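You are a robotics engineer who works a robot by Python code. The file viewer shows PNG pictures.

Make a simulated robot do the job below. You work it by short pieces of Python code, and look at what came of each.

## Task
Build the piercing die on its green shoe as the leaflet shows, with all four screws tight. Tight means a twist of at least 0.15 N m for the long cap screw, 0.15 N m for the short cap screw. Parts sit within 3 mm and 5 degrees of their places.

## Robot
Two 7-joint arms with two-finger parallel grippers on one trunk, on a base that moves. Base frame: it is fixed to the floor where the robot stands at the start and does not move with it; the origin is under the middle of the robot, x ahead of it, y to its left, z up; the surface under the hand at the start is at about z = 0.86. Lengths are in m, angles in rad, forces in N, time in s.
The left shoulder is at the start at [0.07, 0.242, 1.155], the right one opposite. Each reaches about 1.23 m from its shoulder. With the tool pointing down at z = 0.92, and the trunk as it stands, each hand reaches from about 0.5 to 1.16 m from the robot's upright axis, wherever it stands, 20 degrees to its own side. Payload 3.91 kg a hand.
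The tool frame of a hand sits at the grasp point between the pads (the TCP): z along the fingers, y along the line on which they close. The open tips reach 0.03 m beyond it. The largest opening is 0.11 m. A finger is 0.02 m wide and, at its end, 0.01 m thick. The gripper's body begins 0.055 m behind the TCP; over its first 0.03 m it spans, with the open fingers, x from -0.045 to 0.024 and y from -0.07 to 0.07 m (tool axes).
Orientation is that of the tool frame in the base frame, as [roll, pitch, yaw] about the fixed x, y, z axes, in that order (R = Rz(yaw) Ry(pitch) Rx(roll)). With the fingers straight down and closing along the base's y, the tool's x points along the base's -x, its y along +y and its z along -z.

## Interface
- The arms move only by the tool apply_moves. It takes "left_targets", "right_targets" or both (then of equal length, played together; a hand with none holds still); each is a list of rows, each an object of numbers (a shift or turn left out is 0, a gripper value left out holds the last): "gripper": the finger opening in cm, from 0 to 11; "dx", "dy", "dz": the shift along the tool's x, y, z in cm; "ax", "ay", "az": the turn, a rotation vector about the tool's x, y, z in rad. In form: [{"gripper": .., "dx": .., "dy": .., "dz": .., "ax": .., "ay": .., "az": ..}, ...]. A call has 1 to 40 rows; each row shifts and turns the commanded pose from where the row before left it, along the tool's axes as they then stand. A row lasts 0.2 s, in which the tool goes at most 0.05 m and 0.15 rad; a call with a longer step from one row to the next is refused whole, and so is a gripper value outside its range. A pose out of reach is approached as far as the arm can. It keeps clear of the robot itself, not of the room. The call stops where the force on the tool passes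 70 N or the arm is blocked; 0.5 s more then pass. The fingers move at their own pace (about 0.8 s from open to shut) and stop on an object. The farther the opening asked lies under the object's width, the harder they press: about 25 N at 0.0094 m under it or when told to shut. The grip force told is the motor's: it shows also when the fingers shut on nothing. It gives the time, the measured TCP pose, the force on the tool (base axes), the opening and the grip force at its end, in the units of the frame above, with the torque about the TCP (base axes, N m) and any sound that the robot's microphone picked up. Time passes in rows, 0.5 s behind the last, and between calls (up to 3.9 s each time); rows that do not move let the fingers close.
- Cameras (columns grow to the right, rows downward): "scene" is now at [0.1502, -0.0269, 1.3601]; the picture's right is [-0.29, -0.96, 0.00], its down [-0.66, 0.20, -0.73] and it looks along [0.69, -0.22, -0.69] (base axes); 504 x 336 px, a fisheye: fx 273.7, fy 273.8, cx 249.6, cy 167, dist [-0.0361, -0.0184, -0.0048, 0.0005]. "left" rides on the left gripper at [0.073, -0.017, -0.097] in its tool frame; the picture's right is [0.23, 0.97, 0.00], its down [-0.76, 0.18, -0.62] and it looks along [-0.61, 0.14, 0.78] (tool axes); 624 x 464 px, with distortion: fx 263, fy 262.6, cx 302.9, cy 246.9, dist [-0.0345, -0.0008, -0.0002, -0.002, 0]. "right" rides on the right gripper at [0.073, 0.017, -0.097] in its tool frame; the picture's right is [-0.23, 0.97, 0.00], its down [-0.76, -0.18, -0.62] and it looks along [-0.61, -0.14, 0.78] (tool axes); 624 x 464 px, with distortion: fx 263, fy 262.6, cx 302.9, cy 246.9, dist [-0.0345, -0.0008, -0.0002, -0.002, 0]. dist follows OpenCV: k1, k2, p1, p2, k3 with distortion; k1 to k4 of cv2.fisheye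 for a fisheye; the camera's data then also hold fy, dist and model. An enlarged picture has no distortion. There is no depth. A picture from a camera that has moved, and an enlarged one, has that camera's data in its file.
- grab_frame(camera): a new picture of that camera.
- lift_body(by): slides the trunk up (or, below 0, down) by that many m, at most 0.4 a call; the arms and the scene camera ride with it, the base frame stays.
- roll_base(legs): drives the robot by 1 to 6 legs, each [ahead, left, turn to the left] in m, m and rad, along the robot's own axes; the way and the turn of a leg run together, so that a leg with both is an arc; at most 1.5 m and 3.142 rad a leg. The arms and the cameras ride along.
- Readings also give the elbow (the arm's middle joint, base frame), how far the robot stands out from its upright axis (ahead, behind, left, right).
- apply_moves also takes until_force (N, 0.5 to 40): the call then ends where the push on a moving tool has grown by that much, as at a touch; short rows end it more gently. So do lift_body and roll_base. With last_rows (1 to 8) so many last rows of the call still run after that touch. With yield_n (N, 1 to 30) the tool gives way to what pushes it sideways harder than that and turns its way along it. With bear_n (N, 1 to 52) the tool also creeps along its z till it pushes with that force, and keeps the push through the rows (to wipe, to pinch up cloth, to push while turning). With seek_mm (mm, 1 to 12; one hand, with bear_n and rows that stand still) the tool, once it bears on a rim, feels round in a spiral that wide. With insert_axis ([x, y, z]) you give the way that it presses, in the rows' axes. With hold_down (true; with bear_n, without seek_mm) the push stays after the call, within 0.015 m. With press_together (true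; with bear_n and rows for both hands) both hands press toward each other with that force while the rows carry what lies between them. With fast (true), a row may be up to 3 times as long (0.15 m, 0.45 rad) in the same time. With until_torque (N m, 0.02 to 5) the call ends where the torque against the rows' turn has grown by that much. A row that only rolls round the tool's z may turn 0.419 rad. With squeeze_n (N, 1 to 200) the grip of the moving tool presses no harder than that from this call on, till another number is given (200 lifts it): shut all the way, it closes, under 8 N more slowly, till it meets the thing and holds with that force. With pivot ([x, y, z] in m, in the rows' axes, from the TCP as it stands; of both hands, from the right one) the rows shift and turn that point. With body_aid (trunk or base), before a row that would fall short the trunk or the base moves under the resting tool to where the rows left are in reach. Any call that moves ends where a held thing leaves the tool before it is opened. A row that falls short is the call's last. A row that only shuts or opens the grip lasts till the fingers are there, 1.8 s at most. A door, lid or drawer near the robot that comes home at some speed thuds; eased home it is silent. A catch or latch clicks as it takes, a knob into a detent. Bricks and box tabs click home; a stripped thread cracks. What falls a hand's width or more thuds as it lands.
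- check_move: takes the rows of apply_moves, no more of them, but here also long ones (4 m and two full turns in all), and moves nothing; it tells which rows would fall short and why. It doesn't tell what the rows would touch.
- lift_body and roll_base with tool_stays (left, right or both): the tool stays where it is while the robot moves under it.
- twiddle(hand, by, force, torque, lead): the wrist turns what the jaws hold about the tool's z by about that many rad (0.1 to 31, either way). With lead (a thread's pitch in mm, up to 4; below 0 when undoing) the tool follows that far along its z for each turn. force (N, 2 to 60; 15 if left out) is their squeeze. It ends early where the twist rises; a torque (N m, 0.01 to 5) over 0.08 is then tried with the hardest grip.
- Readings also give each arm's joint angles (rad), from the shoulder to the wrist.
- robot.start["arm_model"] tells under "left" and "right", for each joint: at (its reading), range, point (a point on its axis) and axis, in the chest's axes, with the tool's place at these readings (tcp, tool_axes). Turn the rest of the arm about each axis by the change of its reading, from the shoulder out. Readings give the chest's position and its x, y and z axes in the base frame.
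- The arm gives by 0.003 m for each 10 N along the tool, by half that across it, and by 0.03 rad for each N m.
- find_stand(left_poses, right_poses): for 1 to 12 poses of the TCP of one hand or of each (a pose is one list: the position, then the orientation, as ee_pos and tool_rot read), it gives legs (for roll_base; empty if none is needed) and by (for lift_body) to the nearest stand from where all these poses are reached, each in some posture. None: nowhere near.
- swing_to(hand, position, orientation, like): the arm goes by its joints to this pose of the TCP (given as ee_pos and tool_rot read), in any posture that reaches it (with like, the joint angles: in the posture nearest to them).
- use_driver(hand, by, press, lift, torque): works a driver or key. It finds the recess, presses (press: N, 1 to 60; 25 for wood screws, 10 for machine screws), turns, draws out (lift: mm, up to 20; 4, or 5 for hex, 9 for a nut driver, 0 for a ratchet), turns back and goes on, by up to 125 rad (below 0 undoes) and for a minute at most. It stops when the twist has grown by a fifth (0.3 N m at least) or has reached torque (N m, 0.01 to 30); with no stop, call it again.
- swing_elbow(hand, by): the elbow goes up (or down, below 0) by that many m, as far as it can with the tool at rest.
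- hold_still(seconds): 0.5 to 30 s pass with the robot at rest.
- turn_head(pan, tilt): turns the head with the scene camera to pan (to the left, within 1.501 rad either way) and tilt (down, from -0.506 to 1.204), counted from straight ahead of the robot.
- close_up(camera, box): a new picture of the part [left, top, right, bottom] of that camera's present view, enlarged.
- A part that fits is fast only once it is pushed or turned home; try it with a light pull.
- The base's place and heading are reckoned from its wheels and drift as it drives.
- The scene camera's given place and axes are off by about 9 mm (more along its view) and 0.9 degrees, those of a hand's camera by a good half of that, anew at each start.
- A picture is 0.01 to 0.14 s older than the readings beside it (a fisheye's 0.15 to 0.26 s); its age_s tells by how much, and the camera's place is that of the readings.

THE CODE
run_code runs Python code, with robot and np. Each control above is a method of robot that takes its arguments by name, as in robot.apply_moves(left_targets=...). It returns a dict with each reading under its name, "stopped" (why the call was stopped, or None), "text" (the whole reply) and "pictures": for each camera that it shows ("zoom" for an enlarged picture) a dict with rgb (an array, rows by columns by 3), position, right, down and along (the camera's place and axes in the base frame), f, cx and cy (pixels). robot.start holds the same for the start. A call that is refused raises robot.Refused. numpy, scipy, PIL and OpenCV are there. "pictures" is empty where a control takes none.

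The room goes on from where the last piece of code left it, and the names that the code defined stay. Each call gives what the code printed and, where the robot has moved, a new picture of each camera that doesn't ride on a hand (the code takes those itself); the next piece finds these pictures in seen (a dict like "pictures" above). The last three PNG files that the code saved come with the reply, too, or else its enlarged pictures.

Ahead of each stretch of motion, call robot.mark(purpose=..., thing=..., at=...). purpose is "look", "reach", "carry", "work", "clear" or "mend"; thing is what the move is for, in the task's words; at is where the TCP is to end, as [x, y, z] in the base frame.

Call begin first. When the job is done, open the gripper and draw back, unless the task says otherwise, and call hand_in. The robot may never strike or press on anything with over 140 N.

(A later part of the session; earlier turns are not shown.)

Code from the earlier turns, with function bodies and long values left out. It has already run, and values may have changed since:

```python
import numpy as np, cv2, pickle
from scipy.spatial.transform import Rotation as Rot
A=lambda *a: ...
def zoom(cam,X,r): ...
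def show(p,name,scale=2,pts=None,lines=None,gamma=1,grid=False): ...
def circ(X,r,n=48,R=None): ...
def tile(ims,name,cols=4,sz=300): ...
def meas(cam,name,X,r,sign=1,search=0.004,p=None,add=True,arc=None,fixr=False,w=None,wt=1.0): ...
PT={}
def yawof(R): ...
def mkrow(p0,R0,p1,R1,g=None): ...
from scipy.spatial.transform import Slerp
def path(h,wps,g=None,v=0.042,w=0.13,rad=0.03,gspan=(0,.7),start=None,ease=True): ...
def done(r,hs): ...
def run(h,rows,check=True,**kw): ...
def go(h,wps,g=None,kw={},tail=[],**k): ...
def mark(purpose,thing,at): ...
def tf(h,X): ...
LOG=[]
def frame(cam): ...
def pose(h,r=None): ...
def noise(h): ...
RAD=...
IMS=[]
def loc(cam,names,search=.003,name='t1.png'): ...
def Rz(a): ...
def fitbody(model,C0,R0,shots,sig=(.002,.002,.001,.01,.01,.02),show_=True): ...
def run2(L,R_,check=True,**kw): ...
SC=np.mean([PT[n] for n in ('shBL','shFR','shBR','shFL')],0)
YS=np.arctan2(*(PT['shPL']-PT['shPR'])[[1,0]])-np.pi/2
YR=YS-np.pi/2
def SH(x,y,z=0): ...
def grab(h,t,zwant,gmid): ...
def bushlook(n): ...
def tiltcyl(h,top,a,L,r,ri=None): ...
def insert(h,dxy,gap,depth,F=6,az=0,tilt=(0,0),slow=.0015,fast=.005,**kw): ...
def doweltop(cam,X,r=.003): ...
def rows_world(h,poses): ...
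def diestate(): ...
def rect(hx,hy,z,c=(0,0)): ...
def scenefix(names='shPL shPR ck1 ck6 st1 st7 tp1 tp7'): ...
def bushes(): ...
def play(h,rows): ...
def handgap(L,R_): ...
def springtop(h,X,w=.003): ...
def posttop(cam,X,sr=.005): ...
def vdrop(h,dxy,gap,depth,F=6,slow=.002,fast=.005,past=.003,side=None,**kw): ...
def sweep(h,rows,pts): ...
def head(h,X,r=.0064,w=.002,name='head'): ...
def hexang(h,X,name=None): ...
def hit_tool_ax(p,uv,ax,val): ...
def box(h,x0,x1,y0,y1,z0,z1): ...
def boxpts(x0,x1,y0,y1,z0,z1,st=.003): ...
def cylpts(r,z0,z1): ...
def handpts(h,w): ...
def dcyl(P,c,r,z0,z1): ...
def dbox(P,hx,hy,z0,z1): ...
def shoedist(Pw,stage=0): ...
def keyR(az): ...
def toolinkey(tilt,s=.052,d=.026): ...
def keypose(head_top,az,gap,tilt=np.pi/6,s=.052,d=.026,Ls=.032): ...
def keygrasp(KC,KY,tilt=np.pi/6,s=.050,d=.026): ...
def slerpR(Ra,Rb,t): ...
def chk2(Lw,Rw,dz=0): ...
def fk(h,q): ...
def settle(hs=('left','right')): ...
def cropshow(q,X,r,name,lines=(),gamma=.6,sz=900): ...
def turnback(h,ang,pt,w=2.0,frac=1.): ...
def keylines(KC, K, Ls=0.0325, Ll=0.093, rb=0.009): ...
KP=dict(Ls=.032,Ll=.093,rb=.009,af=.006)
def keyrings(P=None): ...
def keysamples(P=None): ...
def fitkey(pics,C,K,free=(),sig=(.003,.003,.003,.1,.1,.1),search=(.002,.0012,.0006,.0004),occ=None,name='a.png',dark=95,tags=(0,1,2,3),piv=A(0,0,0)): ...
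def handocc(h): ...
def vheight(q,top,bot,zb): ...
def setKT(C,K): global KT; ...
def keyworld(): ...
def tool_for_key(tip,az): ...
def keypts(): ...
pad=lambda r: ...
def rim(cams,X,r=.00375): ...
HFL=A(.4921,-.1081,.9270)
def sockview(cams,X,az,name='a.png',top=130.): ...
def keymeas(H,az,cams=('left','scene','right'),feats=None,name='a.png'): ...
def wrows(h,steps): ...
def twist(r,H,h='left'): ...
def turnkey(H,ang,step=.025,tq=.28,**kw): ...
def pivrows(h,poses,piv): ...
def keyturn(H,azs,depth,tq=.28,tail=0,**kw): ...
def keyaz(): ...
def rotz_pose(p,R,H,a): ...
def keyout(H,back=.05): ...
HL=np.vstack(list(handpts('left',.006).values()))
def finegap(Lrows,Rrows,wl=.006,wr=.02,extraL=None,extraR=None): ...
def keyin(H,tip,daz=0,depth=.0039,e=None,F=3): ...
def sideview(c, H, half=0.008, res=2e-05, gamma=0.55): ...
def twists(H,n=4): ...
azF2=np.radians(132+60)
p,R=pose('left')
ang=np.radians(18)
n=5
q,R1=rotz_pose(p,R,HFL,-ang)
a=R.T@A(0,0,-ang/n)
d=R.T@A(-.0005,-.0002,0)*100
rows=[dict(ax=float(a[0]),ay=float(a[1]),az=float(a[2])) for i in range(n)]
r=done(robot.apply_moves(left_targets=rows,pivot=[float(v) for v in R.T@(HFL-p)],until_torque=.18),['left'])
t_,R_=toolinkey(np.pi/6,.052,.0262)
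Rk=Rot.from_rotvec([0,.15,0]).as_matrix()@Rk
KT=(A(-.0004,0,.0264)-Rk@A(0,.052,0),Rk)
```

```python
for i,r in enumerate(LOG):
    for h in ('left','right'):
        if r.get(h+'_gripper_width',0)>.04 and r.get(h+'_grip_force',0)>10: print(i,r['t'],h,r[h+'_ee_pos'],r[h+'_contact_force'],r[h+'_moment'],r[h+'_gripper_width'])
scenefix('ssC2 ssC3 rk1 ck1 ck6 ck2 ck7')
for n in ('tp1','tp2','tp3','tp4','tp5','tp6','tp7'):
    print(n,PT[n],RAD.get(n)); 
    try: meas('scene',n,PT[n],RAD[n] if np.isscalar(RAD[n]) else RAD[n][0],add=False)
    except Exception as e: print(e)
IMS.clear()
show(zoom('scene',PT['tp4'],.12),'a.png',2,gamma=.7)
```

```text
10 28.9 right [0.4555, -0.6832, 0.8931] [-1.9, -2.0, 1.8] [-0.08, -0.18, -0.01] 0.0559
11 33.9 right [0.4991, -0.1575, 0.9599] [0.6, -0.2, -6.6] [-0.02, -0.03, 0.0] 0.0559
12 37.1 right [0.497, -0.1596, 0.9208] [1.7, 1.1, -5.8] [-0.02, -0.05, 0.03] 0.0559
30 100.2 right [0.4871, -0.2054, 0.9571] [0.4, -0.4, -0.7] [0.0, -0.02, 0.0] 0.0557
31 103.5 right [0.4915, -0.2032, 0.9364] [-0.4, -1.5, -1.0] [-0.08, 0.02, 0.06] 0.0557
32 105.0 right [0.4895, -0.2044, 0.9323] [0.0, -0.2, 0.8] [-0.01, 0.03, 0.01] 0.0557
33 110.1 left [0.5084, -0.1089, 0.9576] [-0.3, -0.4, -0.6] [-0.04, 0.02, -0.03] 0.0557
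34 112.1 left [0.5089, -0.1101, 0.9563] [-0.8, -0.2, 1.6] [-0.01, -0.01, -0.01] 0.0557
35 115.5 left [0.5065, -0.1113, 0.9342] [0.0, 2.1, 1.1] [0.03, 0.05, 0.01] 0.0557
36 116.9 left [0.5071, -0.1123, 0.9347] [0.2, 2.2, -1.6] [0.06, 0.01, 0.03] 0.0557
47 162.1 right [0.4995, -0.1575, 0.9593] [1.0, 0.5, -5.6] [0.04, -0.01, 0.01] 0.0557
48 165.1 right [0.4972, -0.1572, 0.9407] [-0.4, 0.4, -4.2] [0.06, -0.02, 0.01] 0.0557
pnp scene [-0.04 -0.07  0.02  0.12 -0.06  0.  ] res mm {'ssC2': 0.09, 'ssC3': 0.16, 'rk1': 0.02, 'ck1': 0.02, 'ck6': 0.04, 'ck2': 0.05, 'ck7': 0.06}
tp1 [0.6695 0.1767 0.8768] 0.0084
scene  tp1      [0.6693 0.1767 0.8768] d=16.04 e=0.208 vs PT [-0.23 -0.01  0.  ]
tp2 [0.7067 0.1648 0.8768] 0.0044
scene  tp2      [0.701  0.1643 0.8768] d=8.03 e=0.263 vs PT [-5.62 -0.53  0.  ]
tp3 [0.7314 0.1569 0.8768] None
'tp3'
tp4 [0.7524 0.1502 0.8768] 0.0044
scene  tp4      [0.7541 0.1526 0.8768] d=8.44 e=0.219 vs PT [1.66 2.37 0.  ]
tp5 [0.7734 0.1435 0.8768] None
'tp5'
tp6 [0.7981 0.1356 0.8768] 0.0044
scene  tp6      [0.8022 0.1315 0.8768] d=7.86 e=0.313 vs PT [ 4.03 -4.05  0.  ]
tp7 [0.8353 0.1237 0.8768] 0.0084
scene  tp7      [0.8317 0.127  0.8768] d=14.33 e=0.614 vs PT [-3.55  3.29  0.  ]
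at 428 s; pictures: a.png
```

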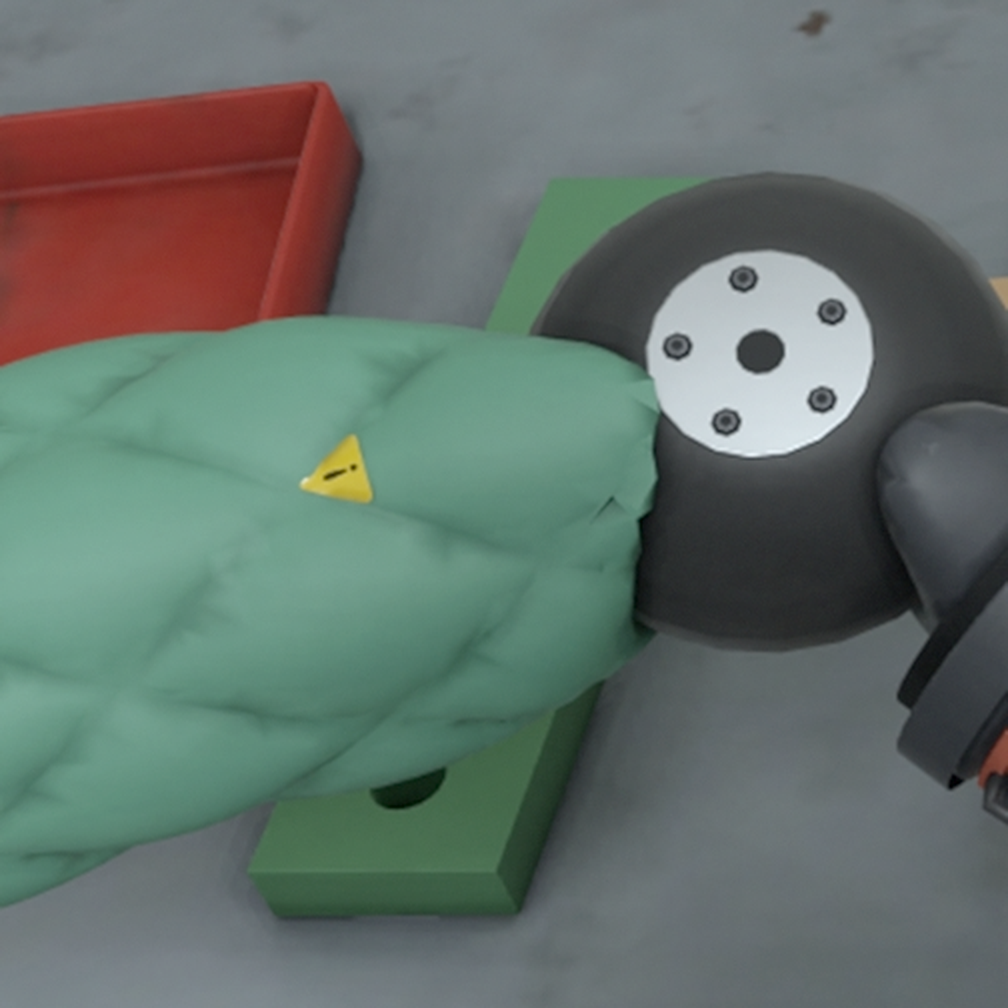

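```python
rows,st=keyout(HFL,back=.045)
pp_,Rp=tool_for_key(A(.515,.235,.985),np.radians(180))
Lrows=rows+path('left',[(st[0]+A(-.012,0,.05),st[1]),(A(.44,.07,1.05),slerpR(st[1],Rp,.5)),(pp_,Rp)],start=st,rad=[.025,.05],v=.04)
TPC=PT['tp4'].copy(); TPY=np.arctan2(*(PT['tp7']-PT['tp1'])[[1,0]]); print(TPY)
yg=TPY+np.pi; hovT=TPC+A(0,0,.03+.03)
Rrows=[dict(dz=0)]*5+path('right',[(A(.74,.06,1.02),yg),(hovT,yg)],g=7.6,rad=[.06],gspan=(.3,1))
print(len(Lrows),len(Rrows))
print([(round(shoedist(p_+HL@R_.T)[0]*1e3),round(shoedist(p_+keypts()@R_.T)[0]*1e3)) for p_,R_ in play('left',Lrows)])
print((finegap(Lrows,Rrows,wr=.076,extraL=keypts())*1e3).round())
n=max(len(Lrows),len(Rrows)); pad=lambda r:r+[dict(dz=0)]*(n-len(r))
print(robot.check_move(left_targets=pad(Lrows),right_targets=pad(Rrows))['text'][:400])
```

```text
-0.30944210762528257
15 20
[(17, 0), (18, 0), (18, 0), (19, 2), (21, 7), (28, 26), (49, 27), (77, 29), (103, 60), (132, 98), (161, 136), (157, 139), (153, 134), (149, 130), (146, 127), (145, 126)]
[229. 232. 234. 233. 232. 230. 225. 231. 239. 247. 255. 261. 267. 274. 274. 266. 247. 225. 203. 189. 184.]
every row is in reach
at 428 s; pictures: scene
```

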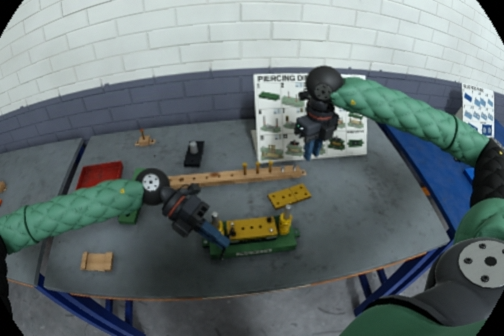

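```python
mark('reach','green top plate',hovT)
r=run2(Lrows,Rrows+[dict(dz=0)])
print(r['right_elbow'],r['left_elbow'])
show(frame('right'),'a.png',2,gamma=.8); show(frame('left'),'b.png',2,gamma=.8,lines=keylines(*keyworld(),KP['Ls'],KP['Ll']))
```

```text
L p=[0.4676 0.2606 1.0273] yaw=2.9736 lean=(-0.1865,-0.8698) F=[0.1, -0.2, 0.1] M=[0.04, 0.01, 0.01] w=0.0054 gf=25.2 q=[ 1.03  1.45 -1.41  2.31 -0.74  0.86  0.2 ]
R p=[0.7527 0.1522 0.9347] yaw=2.8316 lean=(0.0014,0.0012) F=[-0.5, -0.1, -0.6] M=[-0.04, 0.02, -0.01] w=0.0762 gf=0.1 q=[ 1.18  0.21 -1.38  1.55 -1.96  1.66  1.59]
  t=433.5 stopped=None {"left joints allow a turn about the tool's z of": [3.142, -2.793], "right joints allow a turn about the tool's z of": [1.571, -4.538]}
[0.5698, -0.3209, 1.0977] [0.1625, 0.7751, 1.2474]
at 434 s; pictures: scene, a.png, b.png
```

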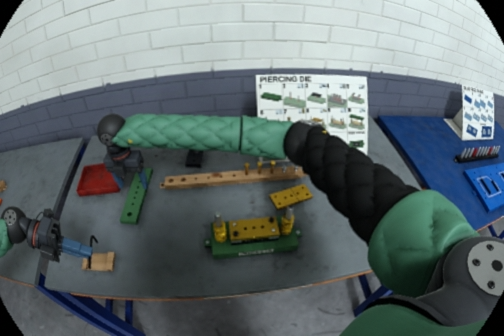

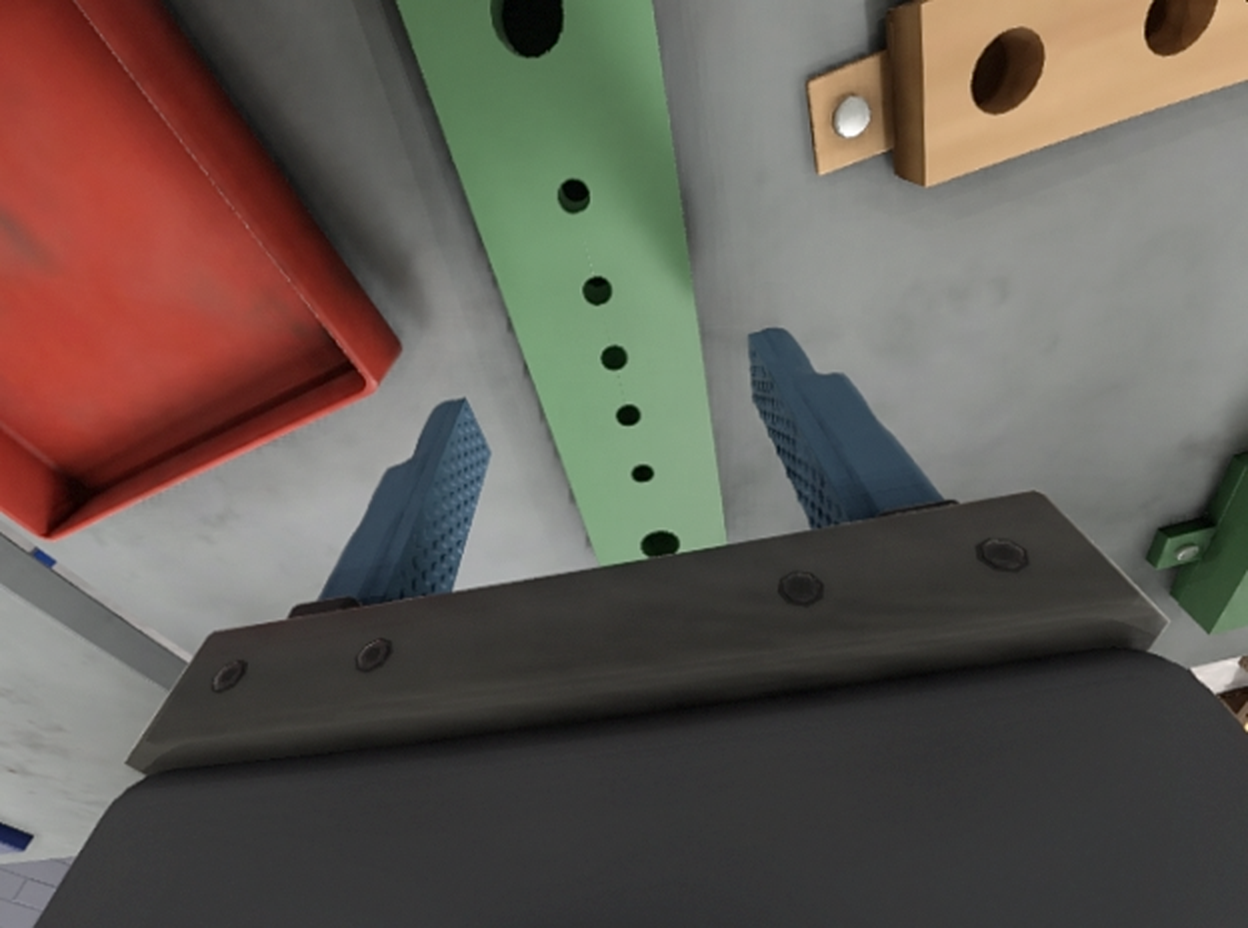

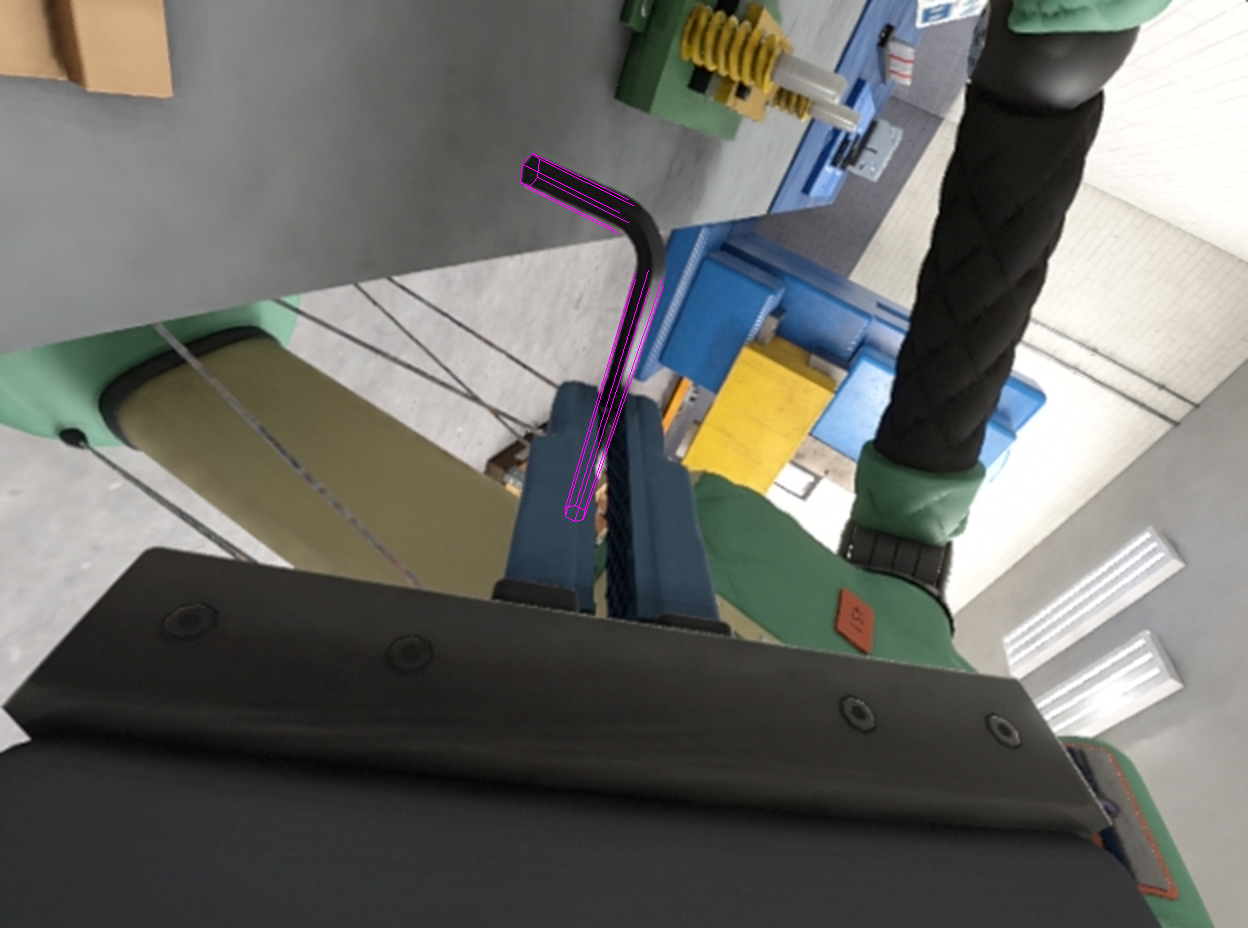

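```python
scenefix('ssC1 ssC2 ssC3 rk1 ck1 ck6 ck2 ck7 tp1')
for n,r_ in (('tp1',.0084),('tp2',.0043),('tp3',.0043),('tp4',.0043),('tp5',.0043),('tp6',.0043),('tp7',.0084)):
    try: X=meas('right',n,PT[n],r_,add=False); print('   in tool',tf('right',X)*1000)
    except Exception as e: print(n,e)
for n,r_ in (('tp1',.0084),('tp2',.0043),('tp3',.0043),('tp4',.0043)):
    X=meas('scene',n,PT[n],r_,add=False)
tile(IMS,'t1.png',6,220); IMS.clear()
```

```text
pnp scene [-0.03 -0.04  0.    0.07 -0.03  0.02] res mm {'ssC1': 0.04, 'ssC2': 0.07, 'ssC3': 0.1, 'rk1': 0.03, 'ck1': 0.06, 'ck6': 0.01, 'ck2': 0.1, 'ck7': 0.08, 'tp1': 0.06}
right  tp1      [0.6684 0.1771 0.8768] d=16.88 e=0.063 vs PT [-1.07  0.38  0.  ]
   in tool [-88.6927   1.246   58.8216]
right  tp2      [0.7055 0.1652 0.8768] d=8.91 e=0.044 vs PT [-1.13  0.41  0.  ]
   in tool [-49.7435   1.2419  58.9261]
right  tp3      [0.7304 0.1572 0.8768] d=8.87 e=0.051 vs PT [-1.05  0.34  0.  ]
   in tool [-23.6611   1.3058  58.9961]
right  tp4      [0.7514 0.1505 0.8768] d=8.82 e=0.044 vs PT [-1.02  0.35  0.  ]
   in tool [-1.5991  1.3113 59.0553]
right  tp5      [0.7724 0.1438 0.8768] d=8.78 e=0.039 vs PT [-0.94  0.27  0.  ]
   in tool [20.491   1.3506 59.1146]
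right  tp6      [0.7972 0.1359 0.8768] d=8.73 e=0.045 vs PT [-0.9   0.32  0.  ]
   in tool [46.544   1.3315 59.1846]
right  tp7      [0.8346 0.124  0.8768] d=16.67 e=0.054 vs PT [-0.7   0.29  0.  ]
   in tool [85.7233  1.3181 59.2897]
scene  tp1      [0.6696 0.1765 0.8768] d=16.62 e=0.062 vs PT [ 0.07 -0.15  0.  ]
scene  tp2      [0.7067 0.1647 0.8768] d=8.53 e=0.084 vs PT [ 0.05 -0.11  0.  ]
scene  tp3      [0.7315 0.1568 0.8768] d=8.53 e=0.097 vs PT [ 0.05 -0.08  0.  ]
scene  tp4      [0.7525 0.1501 0.8768] d=8.46 e=0.093 vs PT [ 0.09 -0.08  0.  ]
at 434 s; pictures: t1.png
```

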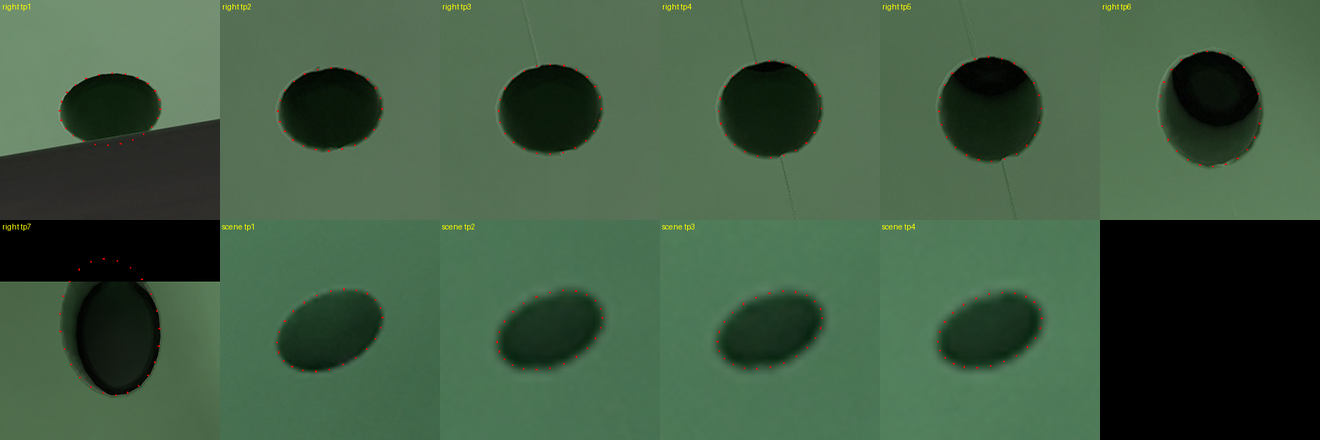

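```python
loc('right','tp2 tp3 tp4 tp5 tp6',name=None)
print(tf('right',PT['tp4'])*1000)
gT=PT['tp4']+A(0,0,.0148)
mark('reach','green top plate',gT)
r=go('right',[(gT,yg)],g=6.6,v=.02,gspan=(.5,1),tail=[dict(dz=0)])
TPM={'tp%d'%(i+1):((x,0,0),r_) for i,(x,r_) in enumerate(((-.087,.0084),(-.048,.0043),(-.022,.0044),(0,.0044),(.022,.0044),(.048,.0043),(.087,.0084)))}
loc('right','tp2 tp3 tp4 tp5 tp6',name=None); print(tf('right',PT['tp4'])*1000,pose('right')[1][:,2],yawof(pose('right')[1])-yg)
```

```text
tp2 d=8.91 e=0.044 [-1.12  0.41];   tp3 unseen;  tp4 d=8.81 e=0.044 [-1.01  0.35];   tp5 unseen;  tp6 d=8.73 e=0.045 [-0.9   0.32];
pnp right [-0.17 -0.7  -0.25  1.15 -0.18 -0.16] res mm {'tp2': 0.01, 'tp4': 0.02, 'tp6': 0.01}
[-1.432   1.3263 58.7349]
R p=[0.7512 0.1509 0.8915] yaw=2.8326 lean=(-0.0106,-0.0004) F=[0.3, -0.5, 0.5] M=[-0.01, 0.0, 0.03] w=0.0667 gf=0.1 q=[ 1.15  0.21 -1.4   1.52 -1.99  1.62  1.57]
  t=435.2 stopped=None {"right joints allow a turn about the tool's z of": [1.745, -4.538]}
  tp2 d=8.85 e=0.043 [-1.48 -0.24];   tp3 unseen;  tp4 d=8.87 e=0.050 [-1.51 -0.22];   tp5 unseen;  tp6 d=8.67 e=0.047 [-1.36 -0.17];
pnp right [-0.77 -0.83 -0.53  0.5  -1.13  0.33] res mm {'tp2': 0.05, 'tp4': 0.06, 'tp6': 0.02}
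[ 0.7989 -0.3054 15.1318] [-0.0074 -0.0012 -1.    ] 0.0004040050412594809
at 435 s; pictures: scene, 3627_zoom.png, 3629_zoom.png, 3631_zoom.png
```

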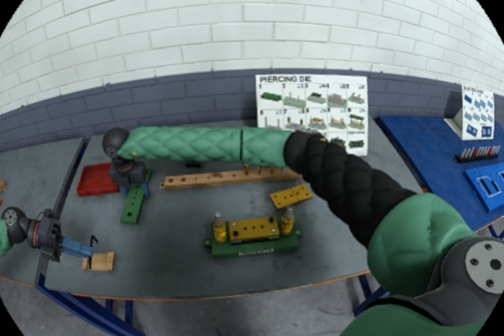

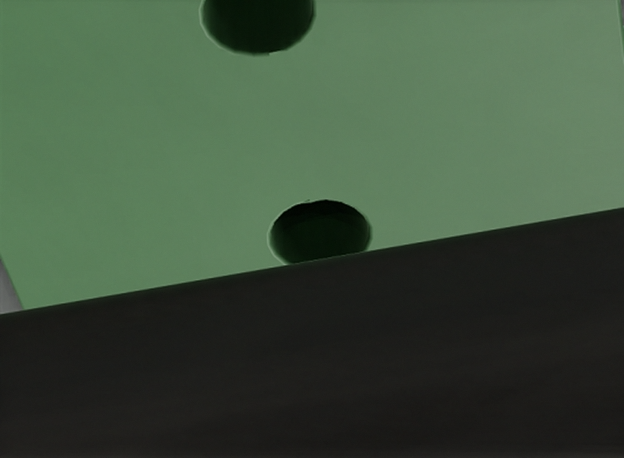

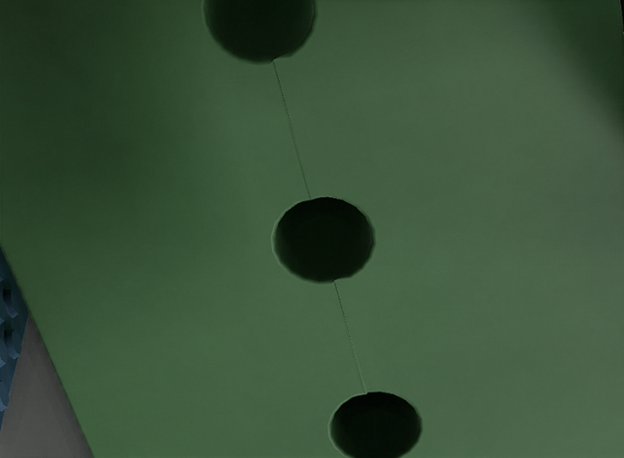

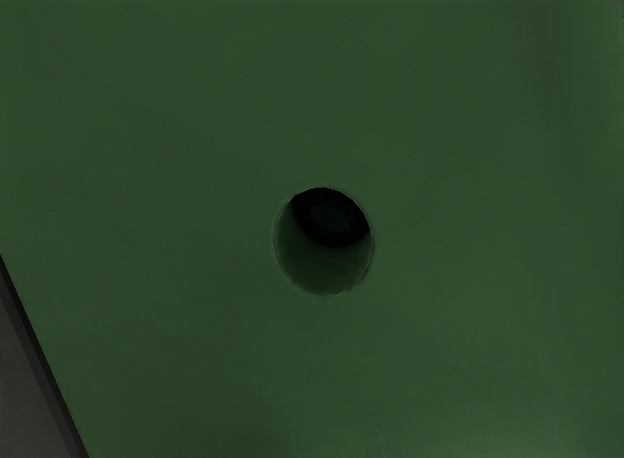

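```python
r=run('right',[dict(dx=.07,dy=-.02),dict(dz=0),dict(gripper=0.)],squeeze_n=200)
def platepose(name=None):
    """top plate in the right tool frame, from its holes"""
    p,R=pose('right'); C0=p+R@PLT[0]; R0=R@PLT[1]
    C,Rb=fitbody(TPM,C0,R0,[('right','tp2 tp3 tp4 tp5 tp6 tp7',1,.003,None)],sig=(.002,.001,.003,.003,.05,.01),show_=bool(name))
    o=(R.T@(C-p),R.T@Rb); print('plate in tool',(o[0]*1000).round(2),'pitch mrad %.1f yaw %.1f'%(o[1][2,0]*1000,o[1][1,0]*1000)); return o,C,Rb
PLT=(A(0,0,.015),np.diag([1.,-1,-1]))
PLT,C,Rb=platepose()
mark('carry','green top plate',gT+A(0,0,.009))
r=run('right',[dict(dz=-.15)]*6+[dict(dz=0)]*4); print(r['right_mean force'])
PLT1,C,Rb=platepose('t2.png')
```

```text
R p=[0.7515 0.1506 0.8916] yaw=2.8326 lean=(-0.0125,0.0002) F=[-3.0, 0.3, -0.8] M=[-0.01, -0.05, -0.09] w=0.0559 gf=24.6 q=[ 1.15  0.21 -1.4   1.52 -1.99  1.62  1.57]
  t=436.5 stopped=None {'left_mean force': [-0.1, 0.02, -0.27], 'right_mean force': [-1.74, 0.2, 0.08], "right joints allow a turn about the tool's z of": [1.745, -4.538]}
body at [0.751  0.1495 0.8773] yaw -0.3084 up [-0.8  0.7] res {'rtp2': 0.04, 'rtp3': 0.04, 'rtp4': 0.03, 'rtp5': 0.02, 'rtp6': 0.02, 'rtp7': 0.01}
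plate in tool [ 0.57 -0.01 14.97] pitch mrad -9.7 yaw 0.5
R p=[0.7528 0.1498 0.8969] yaw=2.8326 lean=(-0.0125,0.0002) F=[0.0, 0.3, -15.3] M=[-0.02, 0.03, 0.01] w=0.0559 gf=24.4 q=[ 1.15  0.21 -1.4   1.53 -1.98  1.62  1.58]
  t=438.6 stopped=None {'left_mean force': [0.12, -0.05, -0.43], 'right_mean force': [-0.28, -0.08, -15.08], "right joints allow a turn about the tool's z of": [1.745, -4.538]}
[-0.28, -0.08, -15.08]
body at [0.7522 0.1492 0.8814] yaw -0.3087 up [-1.3  1.2] res {'rtp2': 0.04, 'rtp3': 0.03, 'rtp4': 0.02, 'rtp5': 0.03, 'rtp6': 0.02, 'rtp7': 0.01}
plate in tool [ 0.56 -0.02 15.02] pitch mrad -11.3 yaw 0.3
at 439 s; pictures: scene, t2.png
```

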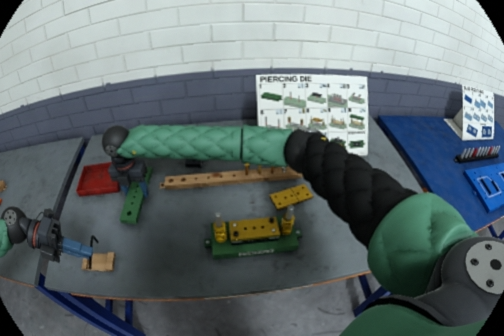

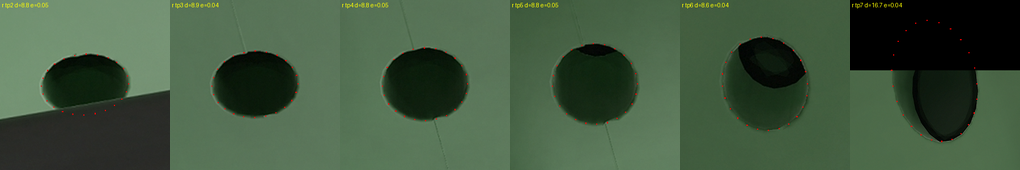

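```python
r=done(robot.hold_still(seconds=2),['right'])
PLT2,C,Rb=platepose('t2.png')
```

```text
R p=[0.7528 0.1497 0.8967] yaw=2.8326 lean=(-0.0125,0.0002) F=[-0.2, -0.1, -15.0] M=[0.03, 0.04, -0.01] w=0.0559 gf=25.2 q=[ 1.15  0.21 -1.4   1.53 -1.98  1.62  1.58]
  t=440.6 stopped=None {'left_mean force': [0.02, -0.11, -0.32], 'right_mean force': [0.1, 0.28, -15.22]}
body at [0.7522 0.1491 0.8812] yaw -0.3088 up [-1.5  1.3] res {'rtp2': 0.04, 'rtp3': 0.03, 'rtp4': 0.02, 'rtp5': 0.02, 'rtp6': 0.03, 'rtp7': 0.01}
plate in tool [ 0.58 -0.02 14.99] pitch mrad -11.5 yaw 0.4
at 441 s; pictures: scene, t2.png
```

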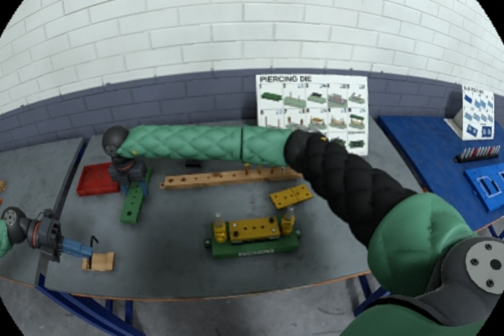

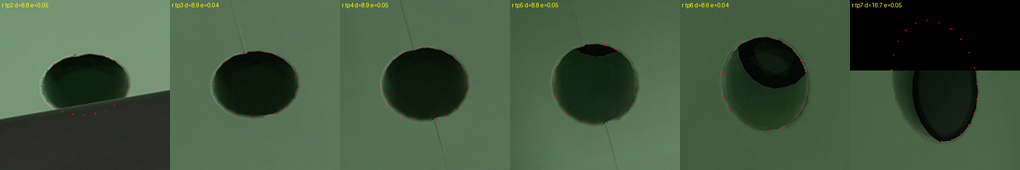

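```python
PLT=PLT2
def tool_for(Ct,Rt,OT): R=Rt@OT[1].T; return Ct-R@OT[0],R
def smooth(h,wps,N,rad=.03,rampin=3,rampout=5,start=None,w=.075,v=.025):
    """resample a finely stepped path with gentle ramps"""
    fine=path(h,wps,v=v/8,w=w/8,rad=rad,ease=False,start=start); p,R=start or pose(h); P=[p];Rs=[R]
    for r_ in fine:
        p=p+R@A(r_['dx'],r_['dy'],r_['dz'])/100; R=R@Rot.from_rotvec([r_['ax'],r_['ay'],r_['az']]).as_matrix(); P.append(p); Rs.append(R)
    P=np.array(P); N=N or int(len(fine)/8+(rampin+rampout)/2+1); prof=np.ones(N)
    for i in range(rampin): prof[i]=(i+1)/(rampin+1)
    for i in range(rampout): prof[-1-i]=(i+1)/(rampout+1)
    s=np.cumsum(prof)/prof.sum()*(len(P)-1); sl=Slerp(np.arange(len(P)),Rot.from_matrix(np.array(Rs))); rows=[]; pa,Ra=P[0],Rs[0]
    for u in s:
        u=min(u,len(P)-1); q=np.array([np.interp(u,np.arange(len(P)),P[:,k]) for k in range(3)]); R1=sl(u).as_matrix(); rows.append(mkrow(pa,Ra,q,R1)); pa,Ra=q,R1
    return rows
RTP=Rz(YS+np.pi/2)            # plate's x (toward tp7) along the shoe's y
hovP,RhP=tool_for(SH(0,0,.105+.018+.007),RTP,PLT); print(hovP,yawof(RhP),YR)
p,R=pose('right')
wps=[(p+A(0,0,.07),None),(A(.70,.085,1.052),slerpR(R,RhP,.2)),(hovP+A(.02,.02,.012),slerpR(R,RhP,.97)),(hovP,RhP)]
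Rrows=smooth('right',wps,None,rad=[.035,.06,.015],w=.09)
PP=PLT[0]+boxpts(-.111,.111,-.028,.028,-.018,0)@PLT[1].T
print(len(Rrows),[(round(shoedist(p_+PP@R_.T)[0]*1e3)) for p_,R_ in play('right',Rrows)])
Z=np.array([p_ for p_,_ in play('right',Rrows)]); print('acc',np.abs(np.diff(Z,2,axis=0)).max(0)/.04)
print(finegap([dict(dz=0)],Rrows,wr=.056,extraL=keypts(),extraR=PP).min(), robot.check_move(right_targets=Rrows)['text'][:200])
```

```text
[ 0.4978 -0.1584  1.0325] -1.7585260416928654 -1.758928645798255
28 [4, 10, 22, 40, 64, 85, 104, 121, 136, 139, 117, 95, 74, 55, 41, 29, 23, 23, 22, 23, 24, 23, 21, 20, 19, 16, 12, 9, 7]
acc [0.1068 0.1324 0.1497]
0.13017734379274812 every row is in reach
at 441 s; pictures: scene
```

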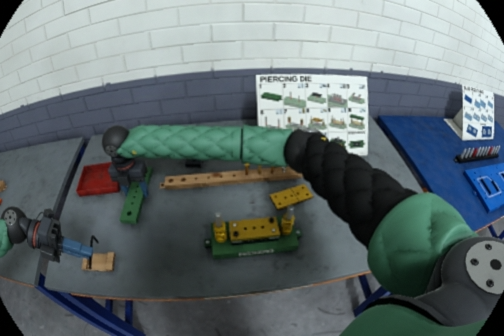

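```python
mark('carry','green top plate',hovP)
r=run('right',Rrows+[dict(dz=0)]*2)
show(frame('right'),'a.png',2,gamma=.7)
show(zoom('scene',SH(0,0,.1),.125),'b.png',2.2,gamma=.7)
```

```text
R p=[ 0.4955 -0.1572  1.0352] yaw=-1.7626 lean=(0.0048,-0.0101) F=[0.1, -1.0, -15.2] M=[-0.02, 0.03, -0.01] w=0.0559 gf=25.3 q=[ 1.3   0.92 -1.43  2.44 -1.75  1.65  0.12]
  t=446.9 stopped=None {'left_mean force': [-0.51, -0.15, -0.18], 'right_mean force': [-0.43, -0.19, -15.09], "right joints allow a turn about the tool's z of": [2.967, -3.142]}
at 447 s; pictures: scene, a.png, b.png
```

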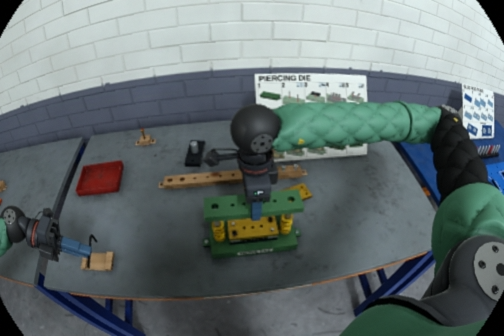

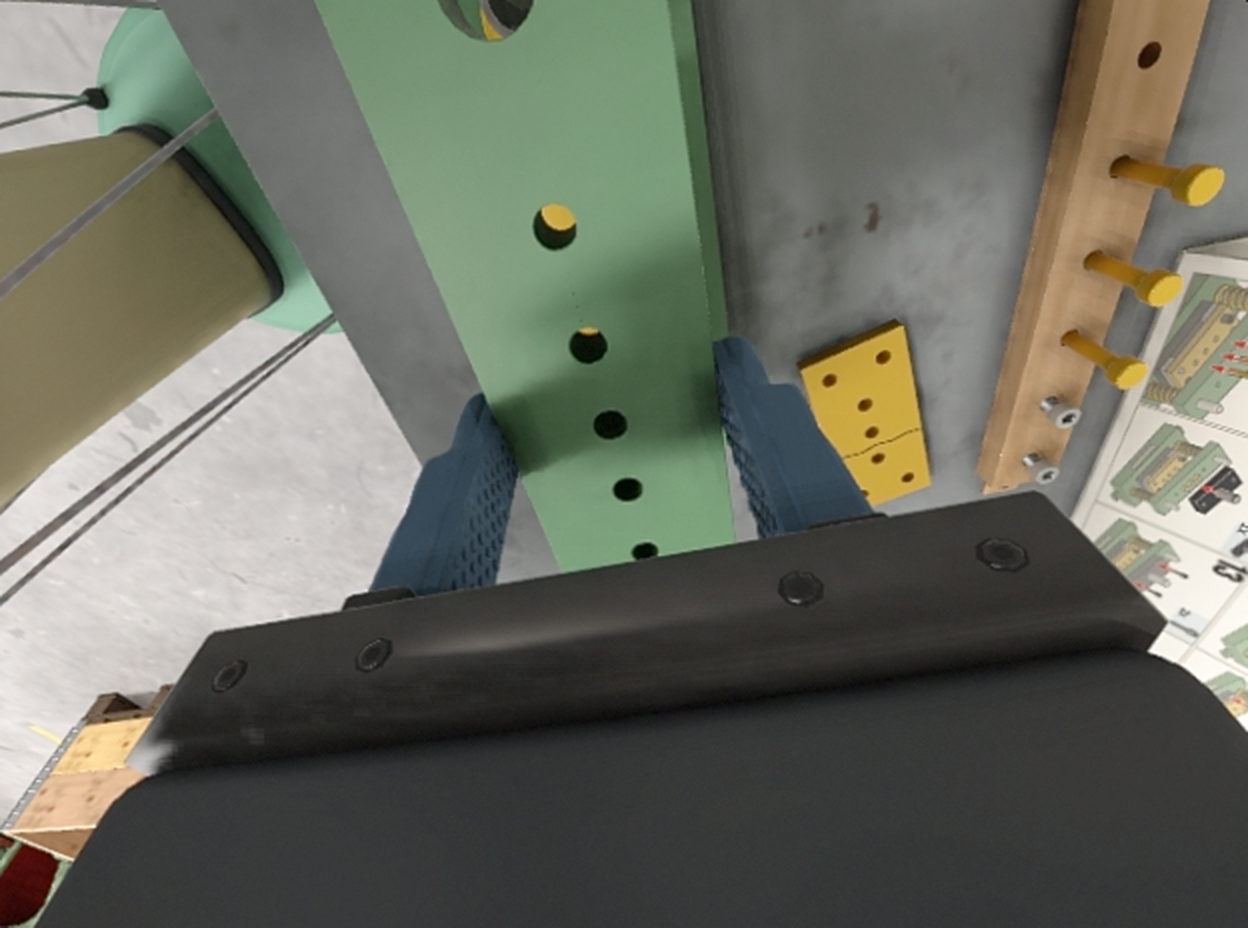

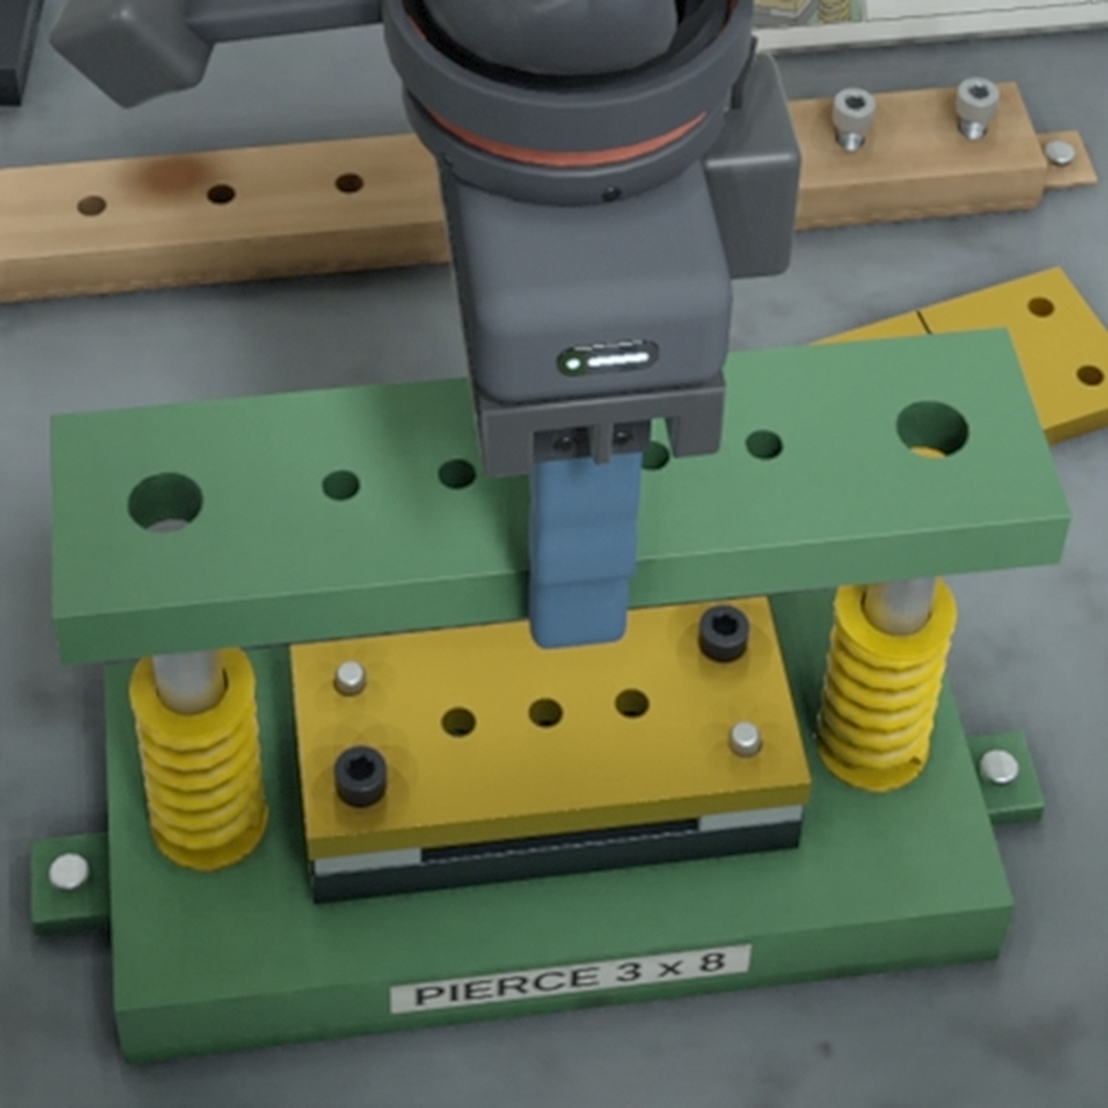

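```python
loc('right','ck1 ck2 ck3 ck6 rk2 rk1',name=None); scenefix('ssC1 ssC2 ssC3 rk1 rk2 ck6 ck7')
p,R=pose('right')
C,Rb=fitbody(TPM,p+R@PLT[0],R@PLT[1],[('right','tp2 tp3 tp4 tp5 tp6 tp7',1,.003,None),('scene','tp1 tp2 tp5 tp6 tp7',1,.003,None)],sig=(.002,.002,.003,.02,.02,.02),show_=False)
o=(R.T@(C-p),R.T@Rb); print('in tool',o[0]*1000,o[1][2,0]*1000)
sh=lambda X:(np.array(X)-SC)@Rz(YS)*1000
print('centre',sh(C),'holes at the underside',sh(C+Rb@A(.087,0,-.018)),sh(C+Rb@A(-.087,0,-.018)))
L=[circ(SH(0,s*.087,z),.008) for s in (1,-1) for z in (.062,.075)]
show(zoom('scene',SH(0,0,.08),.125),'b.png',2.2,gamma=.7,lines=L)
L=[circ(SH(0,s*.087,z),r_) for s in (1,-1) for z,r_ in ((.062,.008),(.103,.008),(.105,.006))]+[circ(C+Rb@A(s*.087,0,-.018),.0084) for s in (1,-1)]
try: show(zoom('left',SH(0,.04,.1),.05),'a.png',2,gamma=.7,lines=L)
except Exception as e: print(e)
```

```text
ck1 REJ d=7.99 e=0.157 [ 0.49 -0.37];  ck2 d=8.51 e=0.026 [ 0.17 -0.36];  ck3 d=8.92 e=0.020 [ 0.07 -0.42];  ck6 d=8.53 e=0.018 [ 0.02 -0.43];   rk2 unseen;   rk1 unseen;
pnp right [-0.07 -0.17 -0.09  0.37 -0.27  0.07] res mm {'ck2': 0.1, 'ck3': 0.01, 'ck6': 0.08}
pnp scene [-0.02 -0.06  0.02  0.1  -0.03 -0.  ] res mm {'ssC1': 0.02, 'ssC2': 0.07, 'ssC3': 0.14, 'rk1': 0.06, 'rk2': 0.1}
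body at [ 0.4958 -0.1574  1.0211] yaw 1.3797 up [-4.4 -2.4] res {'rtp2': 0.12, 'rtp3': 0.1, 'rtp4': 0.06, 'rtp5': 0.02, 'rtp6': 0.06, 'rtp7': 0.39, 'stp1': 0.21, 'stp2': 0.2, 'stp5': 0.23, 'stp6': 0.18, 'stp7': 0.12}
in tool [ 0.7294 -0.0023 14.7998] -11.424591545724684
centre [ -2.1943   0.2107 133.6036] holes at the underside [ -1.8698  87.268  115.8857] [ -2.378  -86.7304 115.3219]
at 447 s; pictures: b.png, a.png
```

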